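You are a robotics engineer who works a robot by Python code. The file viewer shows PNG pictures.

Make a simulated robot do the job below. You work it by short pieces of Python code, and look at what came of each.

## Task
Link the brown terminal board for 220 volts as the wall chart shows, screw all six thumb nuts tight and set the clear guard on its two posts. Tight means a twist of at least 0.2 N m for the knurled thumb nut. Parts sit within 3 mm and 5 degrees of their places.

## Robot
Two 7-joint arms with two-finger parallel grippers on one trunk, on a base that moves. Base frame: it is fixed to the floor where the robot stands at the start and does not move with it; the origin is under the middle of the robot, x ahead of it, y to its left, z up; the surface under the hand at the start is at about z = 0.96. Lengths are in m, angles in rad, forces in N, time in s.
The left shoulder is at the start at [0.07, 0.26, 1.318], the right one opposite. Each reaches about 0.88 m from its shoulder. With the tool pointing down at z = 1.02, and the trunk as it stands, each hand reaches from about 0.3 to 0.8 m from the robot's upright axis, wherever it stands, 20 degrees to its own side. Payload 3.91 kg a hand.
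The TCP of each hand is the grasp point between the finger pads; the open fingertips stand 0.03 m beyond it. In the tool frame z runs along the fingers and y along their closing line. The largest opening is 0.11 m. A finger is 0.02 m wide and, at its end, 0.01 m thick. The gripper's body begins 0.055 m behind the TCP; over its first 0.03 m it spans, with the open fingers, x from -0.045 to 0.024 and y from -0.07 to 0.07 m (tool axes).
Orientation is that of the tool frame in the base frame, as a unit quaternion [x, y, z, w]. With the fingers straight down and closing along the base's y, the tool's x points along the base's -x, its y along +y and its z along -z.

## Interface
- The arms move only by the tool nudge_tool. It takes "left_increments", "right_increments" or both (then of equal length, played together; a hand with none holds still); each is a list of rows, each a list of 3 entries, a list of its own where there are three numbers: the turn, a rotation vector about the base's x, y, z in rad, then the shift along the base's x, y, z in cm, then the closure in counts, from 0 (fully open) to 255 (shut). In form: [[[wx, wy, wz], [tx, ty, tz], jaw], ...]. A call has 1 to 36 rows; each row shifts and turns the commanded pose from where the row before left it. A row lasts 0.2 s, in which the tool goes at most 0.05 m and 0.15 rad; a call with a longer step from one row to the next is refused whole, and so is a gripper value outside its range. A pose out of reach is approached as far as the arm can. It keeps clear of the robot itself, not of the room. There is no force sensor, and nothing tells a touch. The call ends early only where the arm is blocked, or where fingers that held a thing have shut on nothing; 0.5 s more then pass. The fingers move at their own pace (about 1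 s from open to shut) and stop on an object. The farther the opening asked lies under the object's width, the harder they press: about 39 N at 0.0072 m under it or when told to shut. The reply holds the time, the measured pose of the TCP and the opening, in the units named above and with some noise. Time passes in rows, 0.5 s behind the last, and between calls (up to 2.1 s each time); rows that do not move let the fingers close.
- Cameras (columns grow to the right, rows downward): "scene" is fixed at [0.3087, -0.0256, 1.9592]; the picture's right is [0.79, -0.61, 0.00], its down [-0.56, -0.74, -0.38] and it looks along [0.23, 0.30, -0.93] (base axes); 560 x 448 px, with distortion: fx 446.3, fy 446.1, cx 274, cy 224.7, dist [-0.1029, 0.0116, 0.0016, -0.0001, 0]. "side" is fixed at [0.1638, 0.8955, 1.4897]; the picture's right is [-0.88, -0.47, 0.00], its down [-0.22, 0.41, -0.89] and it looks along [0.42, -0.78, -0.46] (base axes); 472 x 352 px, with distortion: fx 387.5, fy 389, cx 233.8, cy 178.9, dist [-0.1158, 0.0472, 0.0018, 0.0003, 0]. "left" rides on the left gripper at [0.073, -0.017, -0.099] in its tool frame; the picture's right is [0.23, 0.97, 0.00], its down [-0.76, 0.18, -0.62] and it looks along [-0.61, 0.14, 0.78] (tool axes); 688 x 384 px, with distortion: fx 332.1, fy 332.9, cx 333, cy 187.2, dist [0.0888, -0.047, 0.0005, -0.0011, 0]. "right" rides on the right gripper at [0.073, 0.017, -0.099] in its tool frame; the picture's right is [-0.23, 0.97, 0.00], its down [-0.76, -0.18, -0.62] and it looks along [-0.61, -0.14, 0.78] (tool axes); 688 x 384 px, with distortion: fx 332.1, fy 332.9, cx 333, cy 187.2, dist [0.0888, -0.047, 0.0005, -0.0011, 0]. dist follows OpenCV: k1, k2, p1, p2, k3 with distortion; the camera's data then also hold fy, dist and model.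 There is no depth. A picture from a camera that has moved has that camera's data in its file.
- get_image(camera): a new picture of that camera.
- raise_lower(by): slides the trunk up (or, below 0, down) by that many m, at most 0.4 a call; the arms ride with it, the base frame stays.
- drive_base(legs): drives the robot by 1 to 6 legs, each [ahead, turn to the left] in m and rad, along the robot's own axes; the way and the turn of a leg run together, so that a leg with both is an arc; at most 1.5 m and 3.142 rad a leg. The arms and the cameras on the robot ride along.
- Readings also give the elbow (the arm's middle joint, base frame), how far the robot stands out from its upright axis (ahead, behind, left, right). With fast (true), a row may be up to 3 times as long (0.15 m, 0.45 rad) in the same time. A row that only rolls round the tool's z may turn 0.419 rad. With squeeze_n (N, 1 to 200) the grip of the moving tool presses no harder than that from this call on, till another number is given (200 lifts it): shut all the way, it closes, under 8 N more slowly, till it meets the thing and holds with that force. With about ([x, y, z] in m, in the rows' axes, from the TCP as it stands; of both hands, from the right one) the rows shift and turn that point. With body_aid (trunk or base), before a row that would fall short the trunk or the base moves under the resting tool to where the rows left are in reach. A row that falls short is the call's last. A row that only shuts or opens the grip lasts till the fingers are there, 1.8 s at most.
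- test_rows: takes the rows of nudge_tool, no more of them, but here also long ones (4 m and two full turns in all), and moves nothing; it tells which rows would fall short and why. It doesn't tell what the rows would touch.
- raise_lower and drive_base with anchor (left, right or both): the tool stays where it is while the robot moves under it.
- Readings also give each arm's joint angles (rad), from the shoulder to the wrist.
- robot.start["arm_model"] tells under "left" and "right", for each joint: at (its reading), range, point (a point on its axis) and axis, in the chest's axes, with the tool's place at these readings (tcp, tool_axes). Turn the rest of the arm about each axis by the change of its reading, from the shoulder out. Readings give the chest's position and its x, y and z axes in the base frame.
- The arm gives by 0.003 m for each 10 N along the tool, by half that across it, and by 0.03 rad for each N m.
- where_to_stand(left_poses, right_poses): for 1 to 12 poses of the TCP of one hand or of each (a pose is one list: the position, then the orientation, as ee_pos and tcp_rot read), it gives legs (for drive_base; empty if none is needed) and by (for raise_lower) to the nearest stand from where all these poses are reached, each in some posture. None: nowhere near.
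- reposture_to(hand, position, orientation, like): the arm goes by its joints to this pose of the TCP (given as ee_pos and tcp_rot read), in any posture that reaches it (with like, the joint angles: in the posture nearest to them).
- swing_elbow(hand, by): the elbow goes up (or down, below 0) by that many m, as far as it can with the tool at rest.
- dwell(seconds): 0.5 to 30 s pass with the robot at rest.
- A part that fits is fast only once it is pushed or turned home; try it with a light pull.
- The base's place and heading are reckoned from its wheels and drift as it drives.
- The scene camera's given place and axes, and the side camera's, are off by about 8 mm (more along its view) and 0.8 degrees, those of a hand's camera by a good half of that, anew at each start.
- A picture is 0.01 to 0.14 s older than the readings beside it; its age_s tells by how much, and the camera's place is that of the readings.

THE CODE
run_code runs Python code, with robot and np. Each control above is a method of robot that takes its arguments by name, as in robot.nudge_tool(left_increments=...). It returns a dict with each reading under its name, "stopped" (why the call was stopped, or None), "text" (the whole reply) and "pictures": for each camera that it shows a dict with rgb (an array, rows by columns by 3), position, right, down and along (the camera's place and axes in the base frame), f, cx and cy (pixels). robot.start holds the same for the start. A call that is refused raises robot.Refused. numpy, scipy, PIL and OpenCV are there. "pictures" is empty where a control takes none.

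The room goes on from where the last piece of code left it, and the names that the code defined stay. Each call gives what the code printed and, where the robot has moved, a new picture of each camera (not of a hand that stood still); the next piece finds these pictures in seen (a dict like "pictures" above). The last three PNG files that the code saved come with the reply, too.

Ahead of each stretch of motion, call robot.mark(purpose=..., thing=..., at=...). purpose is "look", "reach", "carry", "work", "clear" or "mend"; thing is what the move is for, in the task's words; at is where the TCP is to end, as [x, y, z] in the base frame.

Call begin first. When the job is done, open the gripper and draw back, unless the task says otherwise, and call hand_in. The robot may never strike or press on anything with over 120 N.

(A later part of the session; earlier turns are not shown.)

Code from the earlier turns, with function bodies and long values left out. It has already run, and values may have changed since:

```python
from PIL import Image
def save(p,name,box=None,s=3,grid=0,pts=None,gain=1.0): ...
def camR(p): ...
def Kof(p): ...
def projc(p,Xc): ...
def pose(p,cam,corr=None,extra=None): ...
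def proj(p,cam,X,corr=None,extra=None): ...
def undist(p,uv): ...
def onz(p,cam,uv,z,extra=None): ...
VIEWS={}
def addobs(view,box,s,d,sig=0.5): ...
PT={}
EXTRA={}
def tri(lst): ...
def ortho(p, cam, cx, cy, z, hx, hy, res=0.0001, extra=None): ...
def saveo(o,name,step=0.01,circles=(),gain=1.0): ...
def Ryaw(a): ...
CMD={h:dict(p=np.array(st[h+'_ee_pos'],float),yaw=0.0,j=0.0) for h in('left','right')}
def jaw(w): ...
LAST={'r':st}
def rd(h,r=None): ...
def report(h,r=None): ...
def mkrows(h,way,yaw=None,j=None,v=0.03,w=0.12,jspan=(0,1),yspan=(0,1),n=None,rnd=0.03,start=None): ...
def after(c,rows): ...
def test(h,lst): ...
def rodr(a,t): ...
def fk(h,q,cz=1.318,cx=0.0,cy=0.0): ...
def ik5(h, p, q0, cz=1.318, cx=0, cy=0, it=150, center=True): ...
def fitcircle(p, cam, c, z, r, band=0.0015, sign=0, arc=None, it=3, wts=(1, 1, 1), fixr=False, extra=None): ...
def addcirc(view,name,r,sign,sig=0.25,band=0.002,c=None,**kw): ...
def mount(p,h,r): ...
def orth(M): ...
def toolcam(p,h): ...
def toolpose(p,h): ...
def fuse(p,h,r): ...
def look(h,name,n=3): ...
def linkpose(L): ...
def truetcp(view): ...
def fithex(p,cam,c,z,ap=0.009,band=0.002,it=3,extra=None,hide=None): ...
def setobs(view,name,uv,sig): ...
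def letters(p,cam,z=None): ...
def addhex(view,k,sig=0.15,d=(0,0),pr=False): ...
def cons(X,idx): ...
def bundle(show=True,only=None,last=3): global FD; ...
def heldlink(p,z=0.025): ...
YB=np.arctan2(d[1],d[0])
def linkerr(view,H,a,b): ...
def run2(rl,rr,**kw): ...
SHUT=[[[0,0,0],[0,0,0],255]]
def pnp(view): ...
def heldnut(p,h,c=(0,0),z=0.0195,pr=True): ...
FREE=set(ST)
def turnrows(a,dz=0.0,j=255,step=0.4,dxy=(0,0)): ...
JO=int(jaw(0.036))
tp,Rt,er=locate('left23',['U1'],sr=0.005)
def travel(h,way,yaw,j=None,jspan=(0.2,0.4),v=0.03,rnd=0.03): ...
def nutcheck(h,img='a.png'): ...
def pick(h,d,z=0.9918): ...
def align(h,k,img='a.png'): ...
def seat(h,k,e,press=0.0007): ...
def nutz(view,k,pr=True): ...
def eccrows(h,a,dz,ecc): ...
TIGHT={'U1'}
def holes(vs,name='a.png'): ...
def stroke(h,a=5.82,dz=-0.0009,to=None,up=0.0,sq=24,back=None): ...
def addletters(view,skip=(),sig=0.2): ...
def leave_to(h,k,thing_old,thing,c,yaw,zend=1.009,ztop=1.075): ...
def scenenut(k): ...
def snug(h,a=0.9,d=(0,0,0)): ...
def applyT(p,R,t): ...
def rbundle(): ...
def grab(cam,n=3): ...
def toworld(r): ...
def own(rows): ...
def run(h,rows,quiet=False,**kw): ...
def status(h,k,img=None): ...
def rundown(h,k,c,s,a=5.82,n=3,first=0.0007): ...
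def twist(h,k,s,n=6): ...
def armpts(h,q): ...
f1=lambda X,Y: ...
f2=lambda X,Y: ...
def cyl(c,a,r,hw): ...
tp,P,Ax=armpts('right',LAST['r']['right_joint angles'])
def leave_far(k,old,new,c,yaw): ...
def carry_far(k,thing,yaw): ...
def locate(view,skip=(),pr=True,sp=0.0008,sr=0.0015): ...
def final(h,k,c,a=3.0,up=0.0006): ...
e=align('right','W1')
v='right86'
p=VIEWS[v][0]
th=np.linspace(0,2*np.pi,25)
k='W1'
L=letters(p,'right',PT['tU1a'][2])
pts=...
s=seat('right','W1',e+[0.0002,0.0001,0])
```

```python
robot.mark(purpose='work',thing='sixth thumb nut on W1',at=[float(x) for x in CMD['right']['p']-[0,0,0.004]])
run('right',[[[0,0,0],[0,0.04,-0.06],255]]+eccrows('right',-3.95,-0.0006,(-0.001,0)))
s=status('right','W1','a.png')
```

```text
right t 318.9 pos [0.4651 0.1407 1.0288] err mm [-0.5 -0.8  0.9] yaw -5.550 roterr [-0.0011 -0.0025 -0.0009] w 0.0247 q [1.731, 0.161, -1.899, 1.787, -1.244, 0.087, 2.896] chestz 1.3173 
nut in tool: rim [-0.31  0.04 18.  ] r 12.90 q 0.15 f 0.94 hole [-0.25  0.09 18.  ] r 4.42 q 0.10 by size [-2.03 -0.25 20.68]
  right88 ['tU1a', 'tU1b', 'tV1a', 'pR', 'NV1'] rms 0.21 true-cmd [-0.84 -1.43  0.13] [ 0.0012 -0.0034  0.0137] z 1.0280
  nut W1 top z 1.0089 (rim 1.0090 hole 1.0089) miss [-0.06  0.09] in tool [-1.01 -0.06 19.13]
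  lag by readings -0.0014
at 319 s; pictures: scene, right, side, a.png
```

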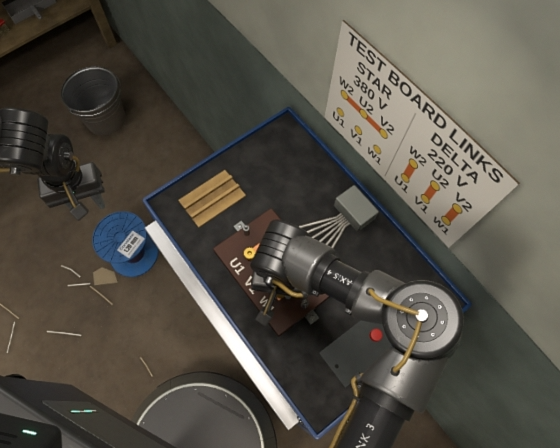

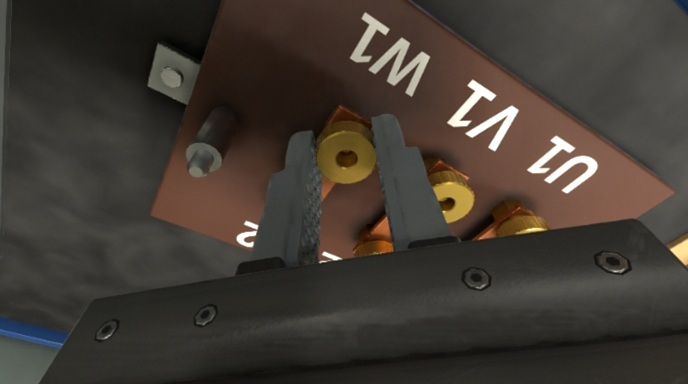

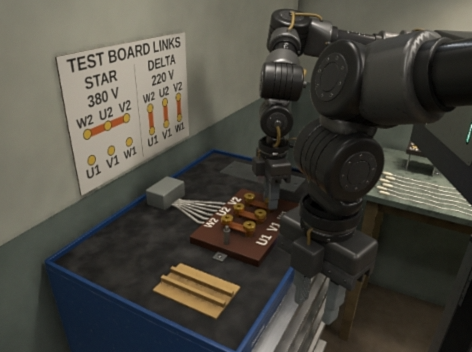

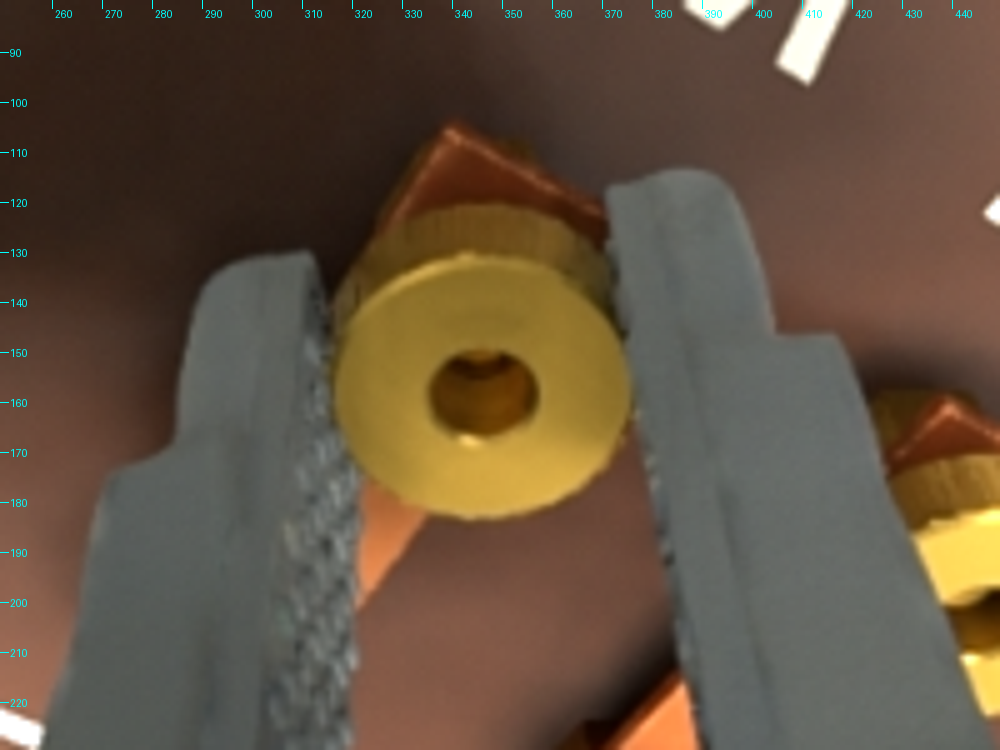

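```python
c=PT['W1'][:2]+[0.0007,0.001]
s=rundown('right','W1',c,s,a=5.8,first=0.0)
assert 1.005<s['z']<1.006 and s['load']<0.004
s=final('right','W1',c,a=5.0,up=float(np.clip(1.0246-s['tp'][2],0,0.002)))
```

```text
right t 326.6 pos [0.4646 0.1404 1.0255] err mm [-1.8 -1.2 -1.4] yaw -5.550 roterr [-0.0025  0.0012 -0.0054] w 0.0244 q [1.721, 0.162, -1.899, 1.78, -1.243, 0.086, 2.889] chestz 1.317 
nut in tool: rim [-1.6  -0.13 18.  ] r 13.12 q 0.17 f 0.99 hole [-1.6  -0.07 18.  ] r 4.44 q 0.07 by size [-2.09 -0.21 18.74]
  right89 ['tU1a', 'tU1b', 'tV1a', 'pR', 'NV1'] rms 0.28 true-cmd [-1.69 -1.74 -1.65] [0.0009 0.0021 0.0032] z 1.0253
  nut W1 top z 1.0081 (rim 1.0084 hole 1.0078) miss [-0.07  0.11] in tool [-1.26 -0.03 17.2 ]
  lag by readings -0.0061
right t 334.5 pos [0.4642 0.1408 1.0266] err mm [-2.2 -0.8 -0.7] yaw -5.550 roterr [ 0.0008 -0.0018 -0.0054] w 0.0244 q [1.717, 0.164, -1.885, 1.784, -1.258, 0.079, 2.892] chestz 1.3164 
nut in tool: rim [-0.04  0.08 18.  ] r 12.93 q 0.15 f 0.97 hole [-0.03  0.14 18.  ] r 4.40 q 0.03 by size [-1.63 -0.18 20.48]
  right90 ['tU1a', 'tU1b', 'tV1a', 'pR', 'NV1'] rms 0.16 true-cmd [-1.58 -1.55 -1.41] [ 0.0014 -0.0022 -0.002 ] z 1.0260
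  nut W1 top z 1.0064 (rim 1.0064 hole 1.0065) miss [-0.07  0.11] in tool [-1.   -0.03 19.51]
  lag by readings -0.0060
right t 342.2 pos [0.4643 0.1413 1.0253] err mm [-2.1 -0.3 -0.8] yaw -5.550 roterr [-0.0062 -0.0002 -0.0009] w 0.0244 q [1.716, 0.161, -1.89, 1.777, -1.257, 0.084, 2.882] chestz 1.3157 
nut in tool: rim [-0.31  0.15 18.  ] r 13.00 q 0.15 f 1.00 hole [-0.3   0.11 18.  ] r 4.48 q 0.07 by size [-1.45 -0.04 19.78]
  right91 ['tU1a', 'tU1b', 'tV1a', 'pR', 'NV1'] rms 0.27 true-cmd [-1.6  -1.48 -1.61] [-0.0035 -0.0003  0.0024] z 1.0245
  nut W1 top z 1.0054 (rim 1.0054 hole 1.0054) miss [-0.1   0.16] in tool [-1.06 -0.   19.19]
  lag by readings -0.0001
right t 350.0 pos [0.4642 0.1401 1.0244] err mm [-2.2 -1.5 -1.3] yaw -4.750 roterr [0.0001 0.0001 0.0101] w 0.0242 q [1.754, 0.152, -1.951, 1.789, -1.189, 0.103, 2.089] chestz 1.3161 
nut in tool: rim [-0.57 -0.04 18.  ] r 12.57 q 0.07 f 1.00 hole [-0.6  -0.04 18.  ] r 4.74 q 0.03 by size [-4.36 -0.68 23.88]
  right92 ['tU2a', 'tU2b', 'tV2a', 'tV2b', 'pR', 'NV2', 'NV1'] rms 0.18 true-cmd [-0.94 -1.87 -1.94] [0.0001 0.0004 0.0267] z 1.0238
  nut W1 top z 1.0053 (rim 1.0053 hole 1.0053) miss [-0.15  0.03] in tool [-0.9  -0.09 18.48]
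  lag by readings 0.0098
at 350 s; pictures: scene, right, side, a.png
```

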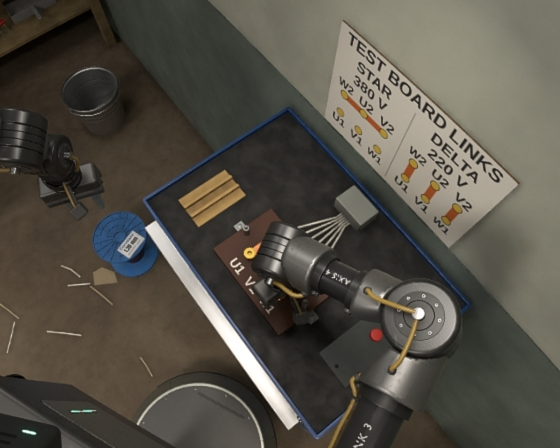

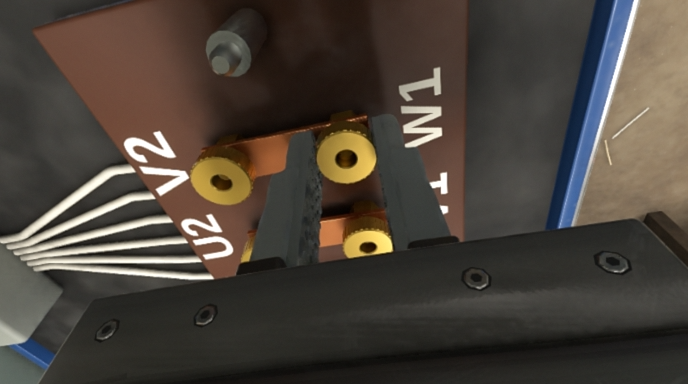

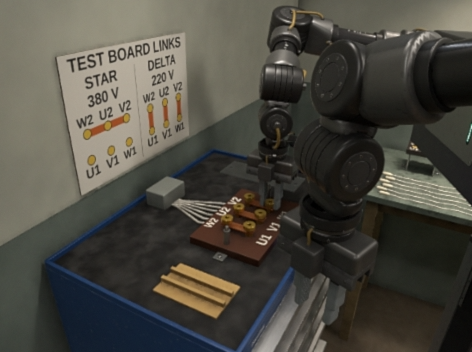

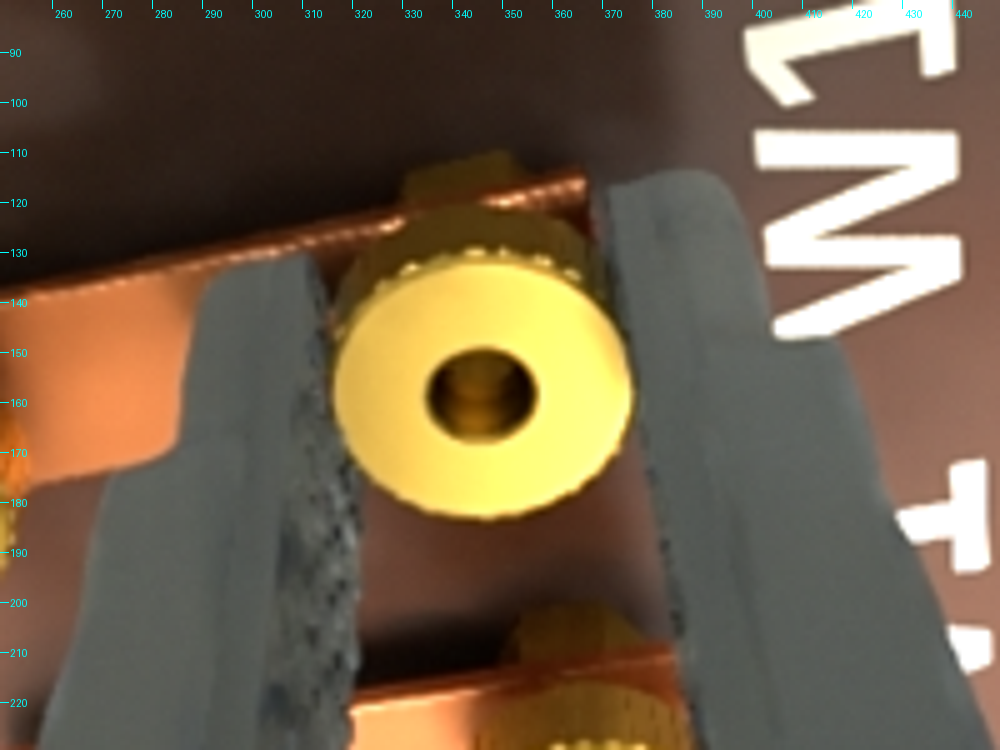

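```python
run('right',turnrows(-0.12,step=0.06),squeeze_n=39); s=status('right','W1')
for v in('right1','right2'):
    p=VIEWS[v][0]; print(fitcircle(p,'right',PT['knob'],PT['knob'][2],0.011,0.002,-1,wts=(1,0,0),extra=EXTRA[v]))
p=VIEWS['right1'][0]; th=np.linspace(0,2*np.pi,30); K=(PT['gN']+PT['gF'])/2; print(K,PT['knob'])
save(p,'a.png',(465,180,515,230),14,gain=1.5,pts=np.concatenate([proj(p,'right',np.c_[K[0]+0.011*np.cos(th),K[1]+0.011*np.sin(th),np.full(30,z)],None,EXTRA['right1']) for z in(0.9838,0.9738)]))
```

```text
right t 350.8 pos [0.4642 0.1397 1.0244] err mm [-2.2 -1.9 -1.3] yaw -4.870 roterr [0.0003 0.0029 0.0154] w 0.0248 q [1.744, 0.157, -1.936, 1.787, -1.204, 0.098, 2.201] chestz 1.3162 
nut in tool: rim [-1.13  0.   18.  ] r 12.60 q 0.07 f 1.00 hole [-1.21  0.02 18.  ] r 4.70 q 0.03 by size [-4.72 -0.6  23.54]
  right93 ['tU2b', 'tV2a', 'tV2b', 'pR', 'NV2', 'NV1'] rms 0.26 true-cmd [-1.22 -2.56 -1.84] [0.0004 0.0015 0.0171] z 1.0239
  nut W1 top z 1.0051 (rim 1.0051 hole 1.0052) miss [-0.25  0.08] in tool [-1.66 -0.07 18.76]
  lag by readings 0.0147
(array([ 0.5739, -0.0574,  0.9838]), np.float64(0.01271099885198158), np.float64(0.12034588402145327), np.float64(1.0))
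(array([ 0.5744, -0.0574,  0.9838]), np.float64(0.012804238001849991), np.float64(0.10003691516485749), np.float64(1.0))
[ 0.574  -0.0578  0.961 ] [ 0.5737 -0.0571  0.9838]
at 351 s; pictures: scene, right, side, a.png
```

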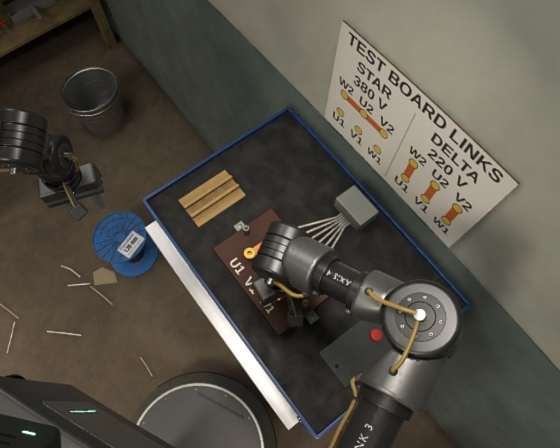

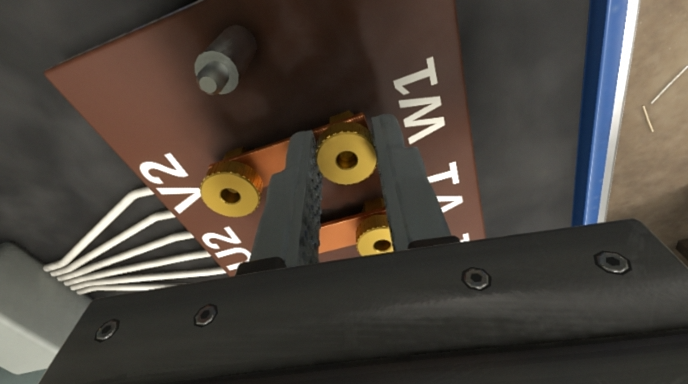

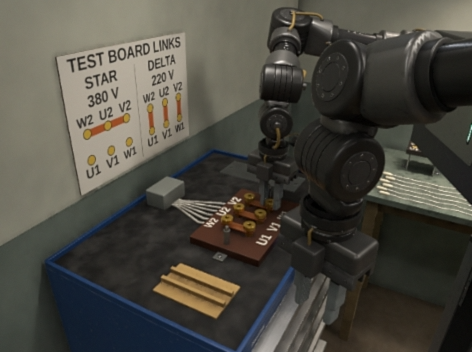

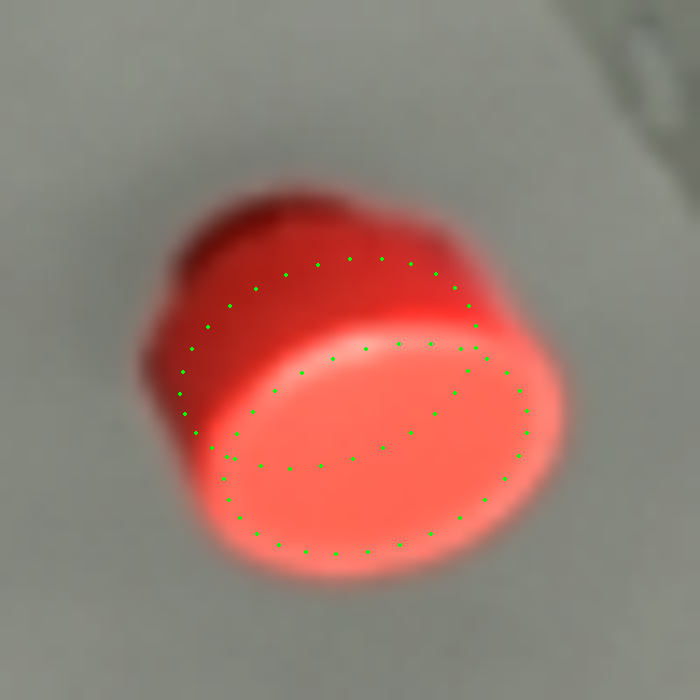

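```python
CMD['right']['p']=CMD['right']['p']+[-0.0015,-0.0015,-0.0012]
h='right'; p=CMD[h]['p']; FREE.discard('W1'); TIGHT.add('W1'); dg=PT['gF']-PT['gN']; YG=np.arctan2(dg[1],dg[0])
robot.mark(purpose='clear',thing='sixth thumb nut',at=[float(p[0]),float(p[1]),1.06])
run(h,[[[0,0,0],[0,0,0],JO]]); status(h,'W1')
rows=mkrows(h,[(p[0],p[1],1.082),(K[0],K[1],1.07),(K[0],K[1],1.022)],yaw=-1.5*np.pi+YG,j=jaw(0.046),jspan=(0.2,0.4),yspan=(0.25,0.78))
t=robot.test_rows(right_increments=own(rows))['text']; assert 'fall short' not in t,t
robot.mark(purpose='reach',thing='clear guard',at=[float(K[0]),float(K[1]),0.998])
run(h,rows)
G1=look('right','rightG1',4)
print(fitcircle(G1,'right',K,0.9838,0.0127,0.003,-1,wts=(1,0,0)))
for k in('gN','gF'): print(k,PT[k],fitcircle(G1,'right',PT[k],PT[k][2],0.0046,0.002,1))
save(G1,'a.png',(60,0,660,260),2.5,grid=20,gain=1.3,pts=proj(G1,'right',[PT[k] for k in('gN','gF','knob','gNL','gNR','gFL','gFR')]))
```

```text
right t 351.6 pos [0.4644 0.1399 1.0242] err mm [-0.5 -0.2 -0.3] yaw -4.870 roterr [0.0001 0.0001 0.0026] w 0.0365 q [1.742, 0.155, -1.934, 1.785, -1.206, 0.098, 2.21] chestz 1.3161 
nut in tool: rim [-1.02  0.21 18.  ] r 12.60 q 0.11 f 1.00 hole [-1.04  0.24 18.  ] r 4.74 q 0.07 by size [-4.67 -0.39 23.62]
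  right94 ['tV2a', 'tV2b', 'pR', 'NV1', 'NV2'] rms 0.22 true-cmd [ 0.56 -0.77 -0.94] [0.0005 0.0011 0.0043] z 1.0236
  nut W1 top z 1.0051 (rim 1.0051 hole 1.0051) miss [-0.23  0.08] in tool [-1.33  0.17 18.45]
  lag by readings 0.0024
right t 354.8 pos [ 0.575  -0.0578  1.0217] err mm [ 1.   0.  -0.3] yaw -4.744 roterr [-0.0013  0.0015 -0.0019] w 0.0466 q [1.829, 0.677, -2.114, 1.899, -1.152, 0.073, 1.656] chestz 1.3175 
rightG1 cam tcp err [ 0.8 -1.8  1. ] [-0.0014  0.0005 -0.0044]
(array([ 0.5741, -0.0569,  0.9838]), np.float64(0.012847408111924849), np.float64(0.19638934410643077), np.float64(1.0))
gN [ 0.4668 -0.0544  0.961 ] (array([ 0.4665, -0.0538,  0.961 ]), np.float64(0.004679985409770556), np.float64(0.03821205162158996), np.float64(1.0))
gF [ 0.6812 -0.0612  0.961 ] (array([ 0.6822, -0.06  ,  0.961 ]), np.float64(0.004651303252349873), np.float64(0.03996187431606641), np.float64(1.0))
at 355 s; pictures: scene, right, side, a.png
```

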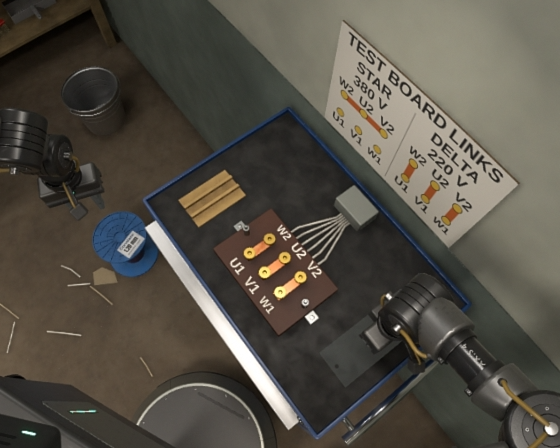

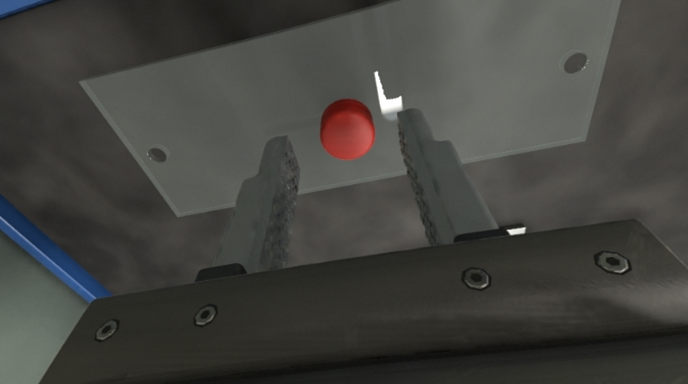

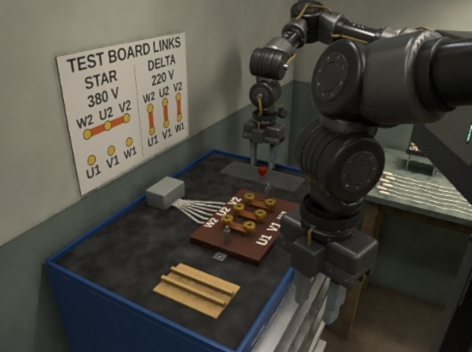

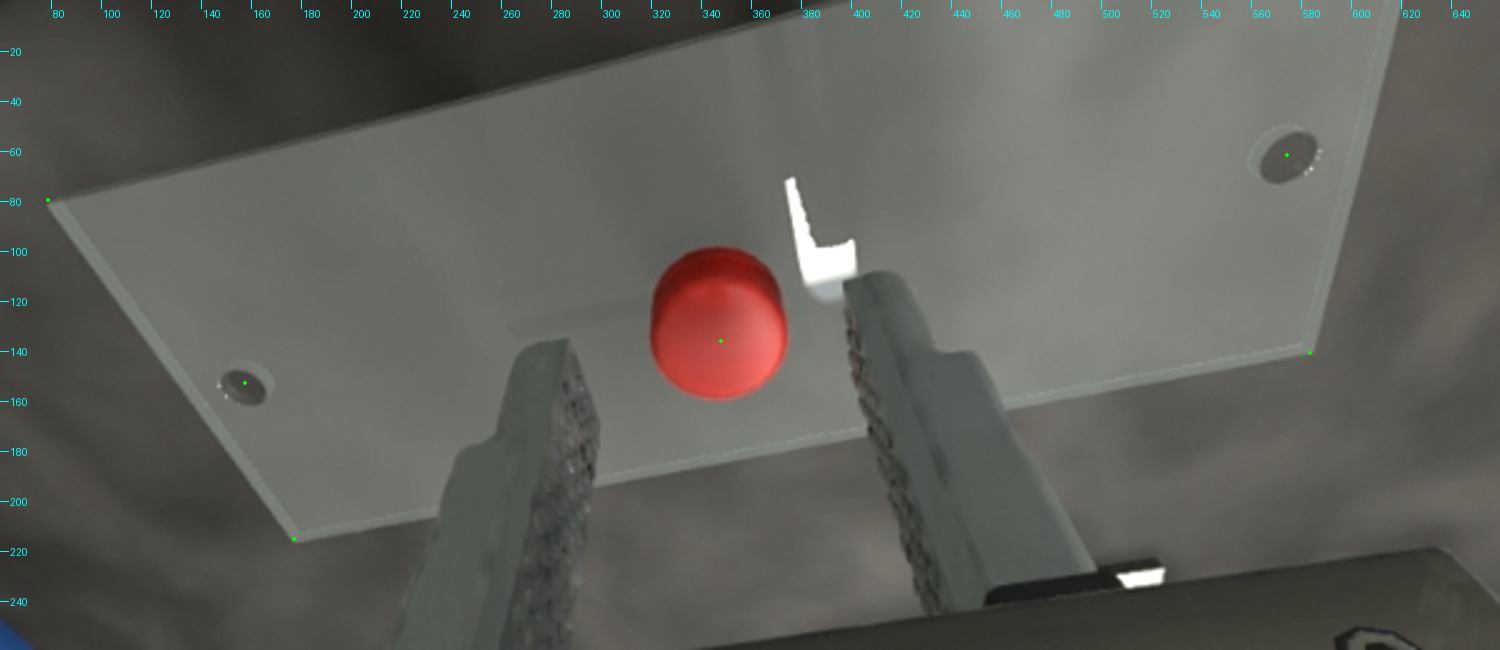

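```python
p=CMD[h]['p']
run(h,mkrows(h,[(p[0]-0.0007,p[1]+0.0013,0.998)],v=0.01)+SHUT,squeeze_n=39)
assert 0.02<LAST['r']['right_width']<0.028
SP=np.linalg.norm(PT['pL']-PT['pR']); CP=(PT['pL']+PT['pR'])/2; dp=PT['pL']-PT['pR']; YP=np.arctan2(-dp[0],dp[1]); print(SP,CP,YP)
def heldguard(p,H=None):
    tc=toolcam(p,'right'); H=H if H is not None else np.array([[0,-SP/2,0.0365],[0,SP/2,0.0365]]); t=pose(tc,'right')[1]
    for it in range(2):
        F=[fitcircle(tc,'right',c,c[2],0.0046,0.002,1) for c in H]; s=SP/np.linalg.norm(F[0][0]-F[1][0]); H=np.array([t+(f[0]-t)*s for f in F])
    print('guard holes in tool',np.round(H*1000,2).tolist(),[('%.2f'%(f[1]*1000),'%.2f'%f[2],f[3]) for f in F]); return H
G2=look('right','rightG2',4); HG=heldguard(G2)
p=CMD[h]['p']; d=HG[1]-HG[0]; yoff=np.arctan2(d[0],d[1])
rows=mkrows(h,[(p[0],p[1],1.092),(CP[0],CP[1],1.092),(CP[0],CP[1],1.072)],yaw=-np.pi+YP-yoff,yspan=(0.15,0.88),w=0.11,v=0.022,rnd=0.025)
t=robot.test_rows(right_increments=own(rows))['text']; assert 'fall short' not in t,t
robot.mark(purpose='carry',thing='clear guard onto its two posts',at=[float(CP[0]),float(CP[1]),1.051])
run(h,rows)
G3=look('right','rightG3',4); HG3=heldguard(G3,HG); tp,Rt,er=locate('rightG3')
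print('holes - post tips mm',np.round((tp+HG3@Rt.T-np.array([PT['pL'],PT['pR']]))*1000,2))
save(G3,'a.png',(60,0,660,260),2.5,grid=20,gain=1.2,pts=np.r_[proj(G3,'right',[PT['pL'],PT['pR']],None,EXTRA['rightG3']),proj(toolcam(G3,h),h,HG3)])
```

```text
right t 356.8 pos [ 0.5745 -0.057   0.9978] err mm [ 1.2 -0.5 -0.2] yaw -4.744 roterr [-0.0013  0.0015  0.001 ] w 0.0247 q [1.773, 0.667, -2.119, 1.873, -1.124, 0.031, 1.639] chestz 1.3174 
0.21440241123766682 [0.4943 0.1964 1.0215] -0.01402311087489277
rightG2 cam tcp err [0.3 0.2 0.6] [-0.0025  0.0017  0.0001]
guard holes in tool [[-0.45, -107.51, 36.05], [0.2, 106.89, 36.05]] [('4.64', '0.07', np.float64(1.0)), ('4.64', '0.05', np.float64(1.0))]
right t 362.5 pos [0.4952 0.1961 1.0731] err mm [ 0.8 -0.3  1.1] yaw -3.159 roterr [-0.002  -0.0019 -0.0035] w 0.0247 q [1.902, 0.003, -2.066, 1.539, -1.089, 0.346, 0.424] chestz 1.3166 
rightG3 cam tcp err [ 0.9  0.1 -0.4] [-0.0005 -0.0027 -0.0018]
guard holes in tool [[-0.38, -107.53, 36.02], [0.15, 106.88, 36.02]] [('4.65', '0.06', np.float64(1.0)), ('4.59', '0.06', np.float64(1.0))]
  rightG3 ['pL', 'pR', 'NU1', 'NU2', 'NV2', 'NW2', 'NW1'] rms 0.28 true-cmd [ 2.26  0.22 -0.56] [-0.0018 -0.0028 -0.0043] z 1.0714
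holes - post tips mm [[ 2.77  0.47 13.79]
 [ 1.73  0.49 14.16]]
at 363 s; pictures: scene, right, side, a.png
```

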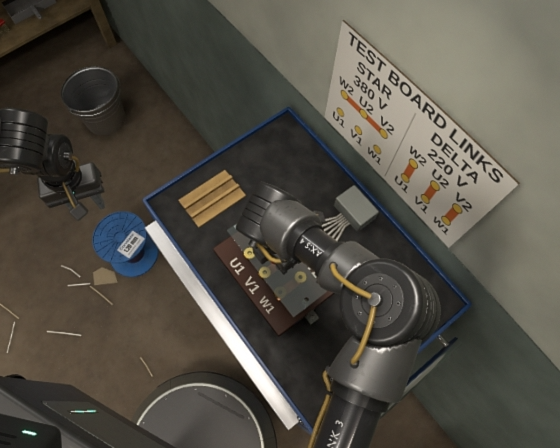

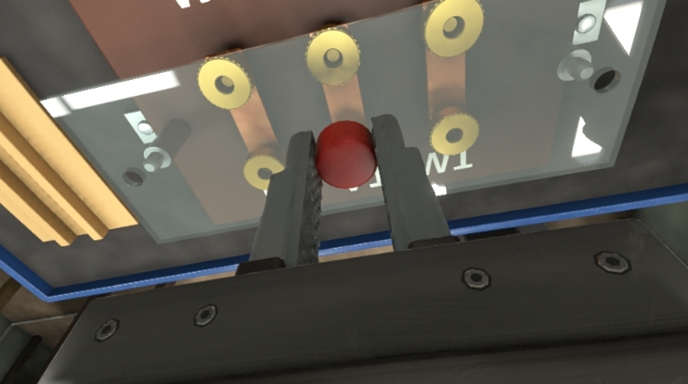

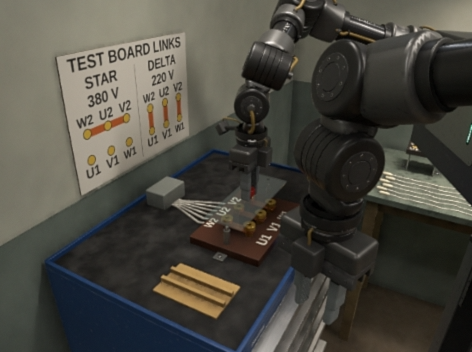

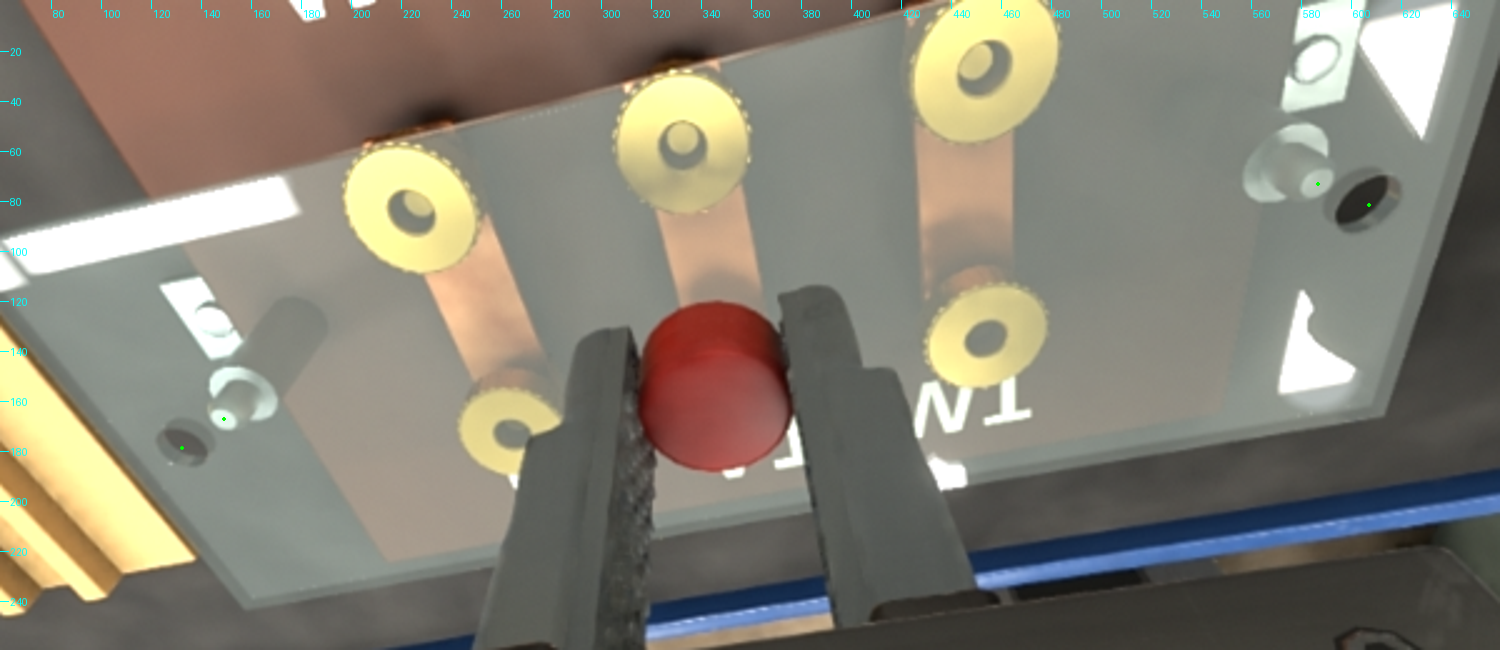

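```python
pp=VIEWS['left5'][0]; X,rr,q,f=fitcircle(pp,'left',PT['pL'],1.012,0.007,0.0015,-1,extra=EXTRA['left5']); print(X-PT['pL'],rr,q)
for v,k in(('left12','pR'),('left41','pL')):
    pp=VIEWS[v][0]; X,rr,q,f=fitcircle(pp,'left',PT[k],1.012,0.007,0.002,-1,extra=EXTRA[v]); t=pose(pp,'left',None,EXTRA[v])[1]; d=X-t
    print('shoulder',t+d*((PT[k]-t)[:2]@d[:2])/(d[:2]@d[:2]),rr,q)
run(h,[[[0,0,0.0016],[-0.073,-0.016,-0.3],255]]*3)
G4=look('right','rightG4',4); tp,Rt,er=locate('rightG4'); e=tp+HG3@Rt.T-np.array([PT['pL'],PT['pR']])
print('holes - post tips mm',np.round(e*1000,2))
save(G4,'a.png',(60,0,660,260),2.5,grid=20,gain=1.2,pts=np.r_[proj(G4,'right',[PT['pL'],PT['pR']],None,EXTRA['rightG4']),proj(toolcam(G4,h),h,HG3)])
```

```text
[-0.0001  0.0001 -0.0095] 0.006964575683998568 0.034945794853116253
shoulder [0.4927 0.0891 1.0121] 0.007030696312042507 0.06023901048184555
shoulder [0.4958 0.3035 1.0115] 0.0069947130660552165 0.03642590450867984
right t 363.6 pos [0.494  0.1963 1.0628] err mm [ 1.8  0.4 -0.2] yaw -3.154 roterr [ 0.     -0.0019  0.0017] w 0.0247 q [1.888, 0.003, -2.072, 1.545, -1.082, 0.328, 0.421] chestz 1.3166 
rightG4 cam tcp err [1.5 0.8 1.1] [-0.0023 -0.0024  0.0005]
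  rightG4 ['NU2', 'NV2', 'NU1', 'NW2', 'NW1'] rms 0.21 true-cmd [ 2.88 -0.02 -0.78] [-0.0017 -0.0025  0.0009] z 1.0622
holes - post tips mm [[ 0.12 -0.23  4.57]
 [ 1.22 -0.24  4.93]]
at 364 s; pictures: scene, right, side, a.png
```

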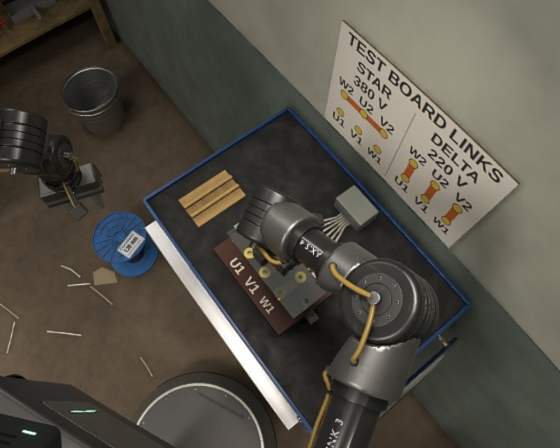

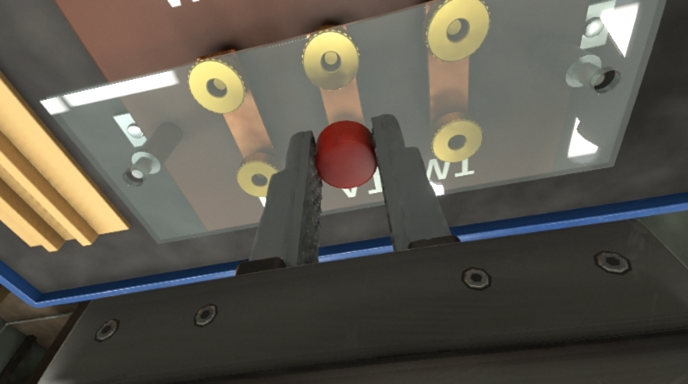

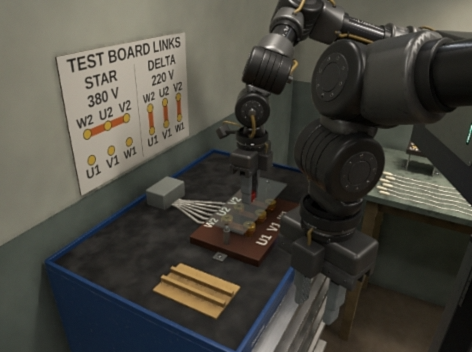

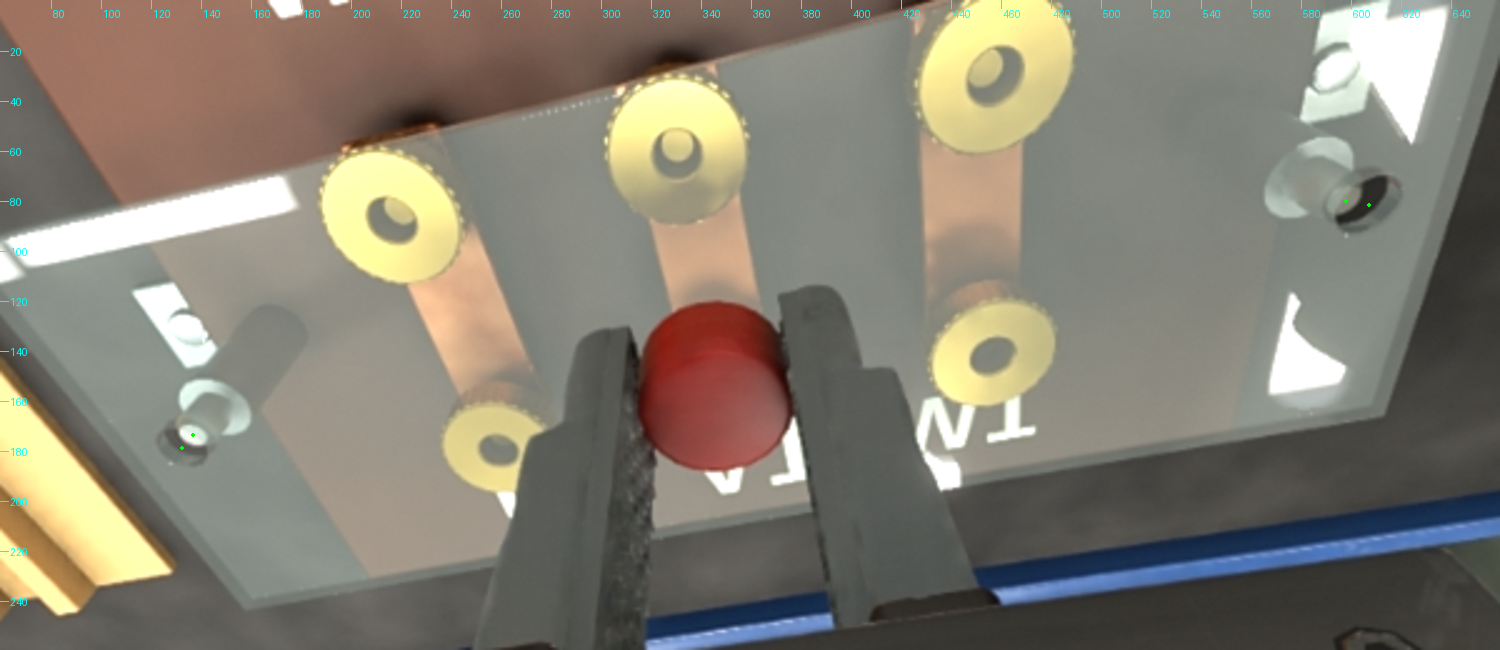

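```python
run(h,[[[0,0,-0.003],[-0.05,0.01,-0.15],255]]+[[[0,0,0],[0,0,-0.22],255]]*4+[[[0,0,0],[0,0,-0.12],255]])
G5=look('right','rightG5',4); tp,Rt,er=locate('rightG5'); e=tp+HG3@Rt.T-np.array([PT['pL'],PT['pR']])
print('holes - post tips mm',np.round(e*1000,2))
save(G5,'a.png',(30,0,688,260),2.3,grid=20,gain=1.2,pts=np.r_[proj(G5,'right',[PT['pL'],PT['pR']],None,EXTRA['rightG5']),proj(toolcam(G5,h),h,HG3)])
Image.fromarray(np.hstack([np.array(save(G5,None,b,11,gain=1.2)) for b in((105,150,165,210),(575,50,635,110))])).save('b.png')
```

```text
right t 365.3 pos [0.494  0.1966 1.0518] err mm [2.3 0.6 0.3] yaw -3.157 roterr [-0.002  -0.0019  0.0027] w 0.0247 q [1.866, 0.0, -2.079, 1.538, -1.075, 0.309, 0.421] chestz 1.3166 
rightG5 cam tcp err [ 1.5 -2.   0.5] [-0.0031 -0.0033  0.0043]
  rightG5 ['pL', 'NU2', 'NU1', 'NV2', 'NW2', 'NW1'] rms 0.29 true-cmd [ 3.13  0.19 -0.06] [-0.0025 -0.0027  0.0049] z 1.0514
holes - post tips mm [[-0.23  0.05 -6.3 ]
 [ 1.08  0.04 -5.76]]
at 365 s; pictures: scene, right, side, a.png, b.png
```

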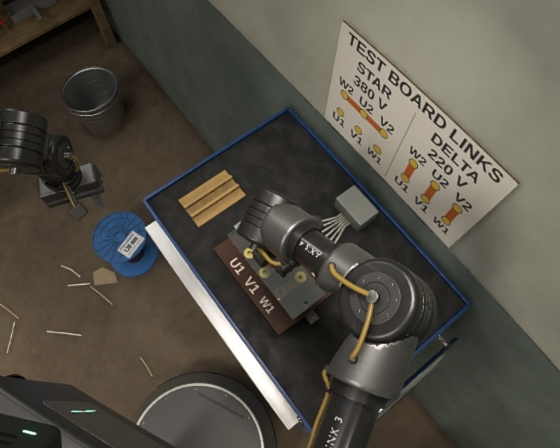

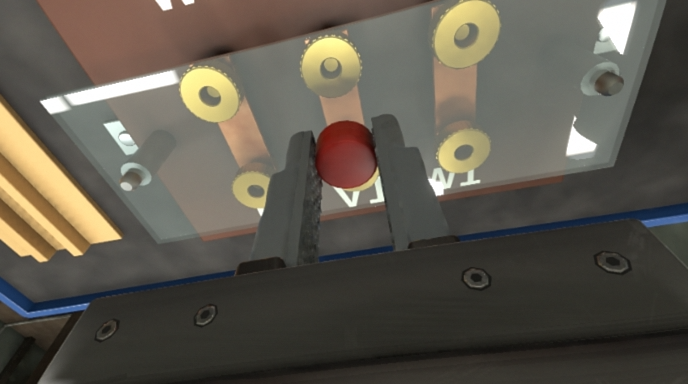

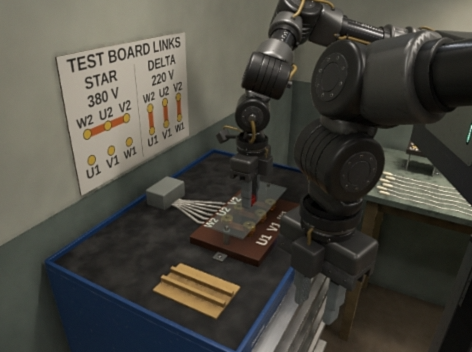

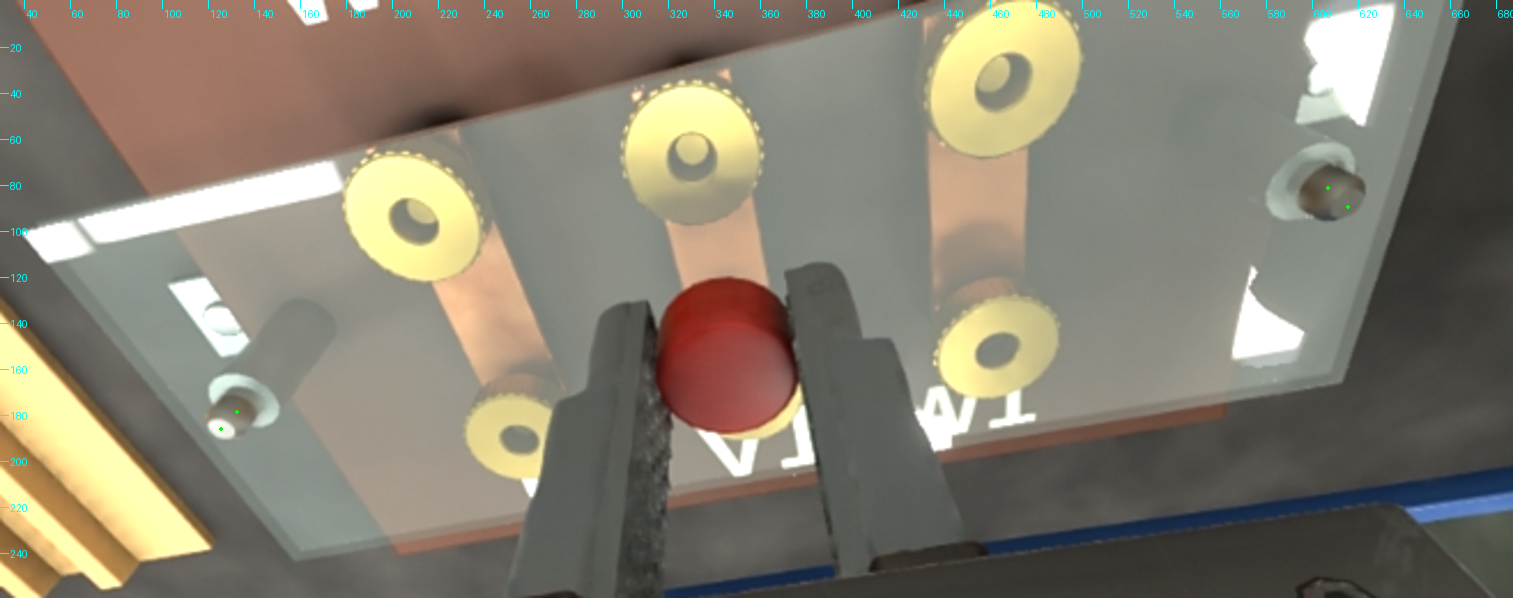

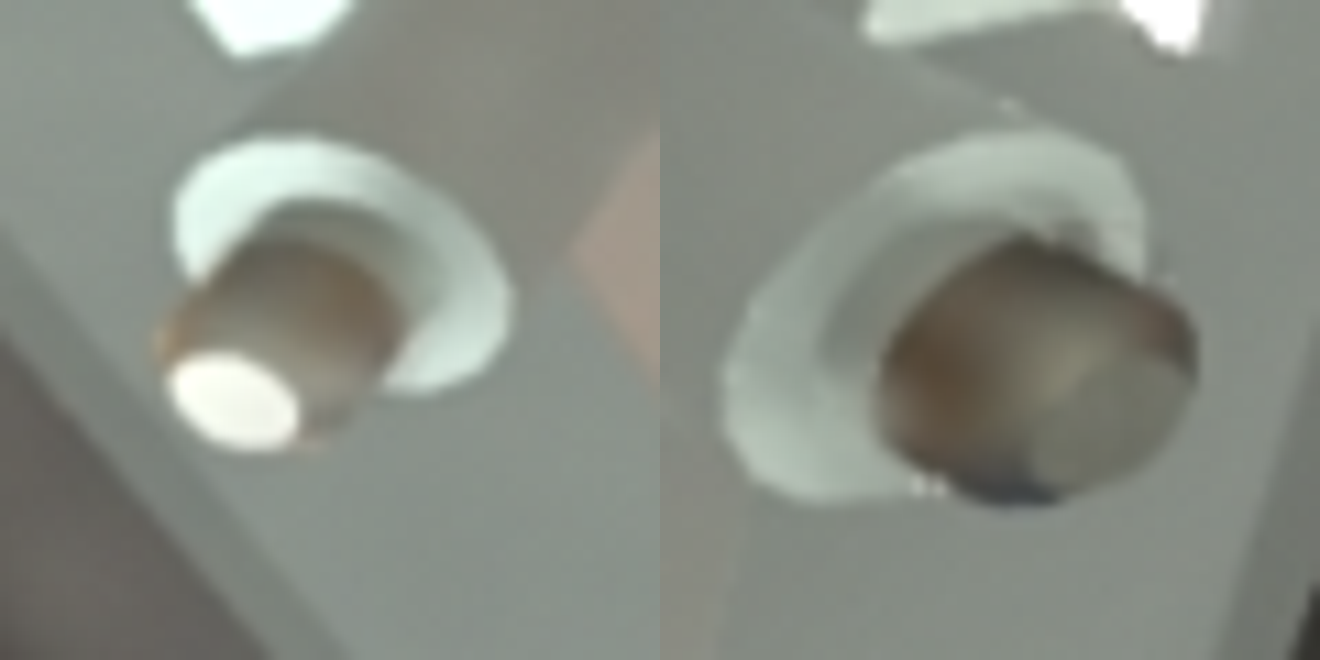

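```python
run(h,[[[0,0,0],[-0.03,0,-0.06],255]],quiet=True)
p=CMD[h]['p']; JW=int(jaw(0.06))
robot.mark(purpose='clear',thing='clear guard',at=[0.50,0.0,1.19])
run(h,[[[0,0,0],[0,0,0],JW]])
G6=look('right','rightG6',4); locate('rightG6')
run(h,mkrows(h,[(p[0],p[1],1.13),(0.50,0.0,1.19)],j=0,jspan=(0.2,0.6)))
G7=look('right','rightG7',4); S=grab('scene',5); S2=grab('side',5)
# expected corners of a guard resting level on the shoulders
u=np.array([np.cos(YP),np.sin(YP),0]); w=np.array([-np.sin(YP),np.cos(YP),0]); C4=np.array([np.r_[CP[:2],1.0149]+a*0.045*u+b*0.1202*w for a in(-1,1) for b in(-1,1)])
save(G6,'a.png',(20,0,688,270),2.3,gain=1.2,pts=proj(G6,'right',C4,None,EXTRA['rightG6']))
save(S,'b.png',(140,100,480,440),3.5,gain=1.4,pts=proj(S,'scene',C4))
save(S2,'c.png',(170,150,330,280),8,gain=1.7,pts=proj(S2,'side',C4))
```

```text
right t 366.3 pos [0.4919 0.1971 1.0505] err mm [ 0.5  1.2 -0.4] yaw -3.157 roterr [ 0.     -0.0019 -0.0033] w 0.0607 q [1.864, 0.002, -2.075, 1.541, -1.077, 0.305, 0.431] chestz 1.3166 
rightG6 cam tcp err [ 0.7 -0.9  1.2] [-0.0009 -0.0045 -0.0067]
  rightG6 ['tU1b', 'pL', 'pR', 'NU2', 'NV2', 'NW2'] rms 0.34 true-cmd [2.51 0.2  0.03] [-0.0016 -0.0025 -0.0058] z 1.0509
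right t 369.2 pos [ 0.5008 -0.002   1.19  ] err mm [ 0.8 -2.   0. ] yaw -3.157 roterr [ 0.0041  0.002  -0.0053] w 0.1096 q [2.22, 0.536, -2.012, 2.107, -1.208, 0.429, 0.417] chestz 1.3165 
rightG7 cam tcp err [ 0.7 -2.1 -0.4] [ 0.0052  0.0006 -0.0053]
at 369 s; pictures: scene, right, side, a.png, b.png, c.png
```

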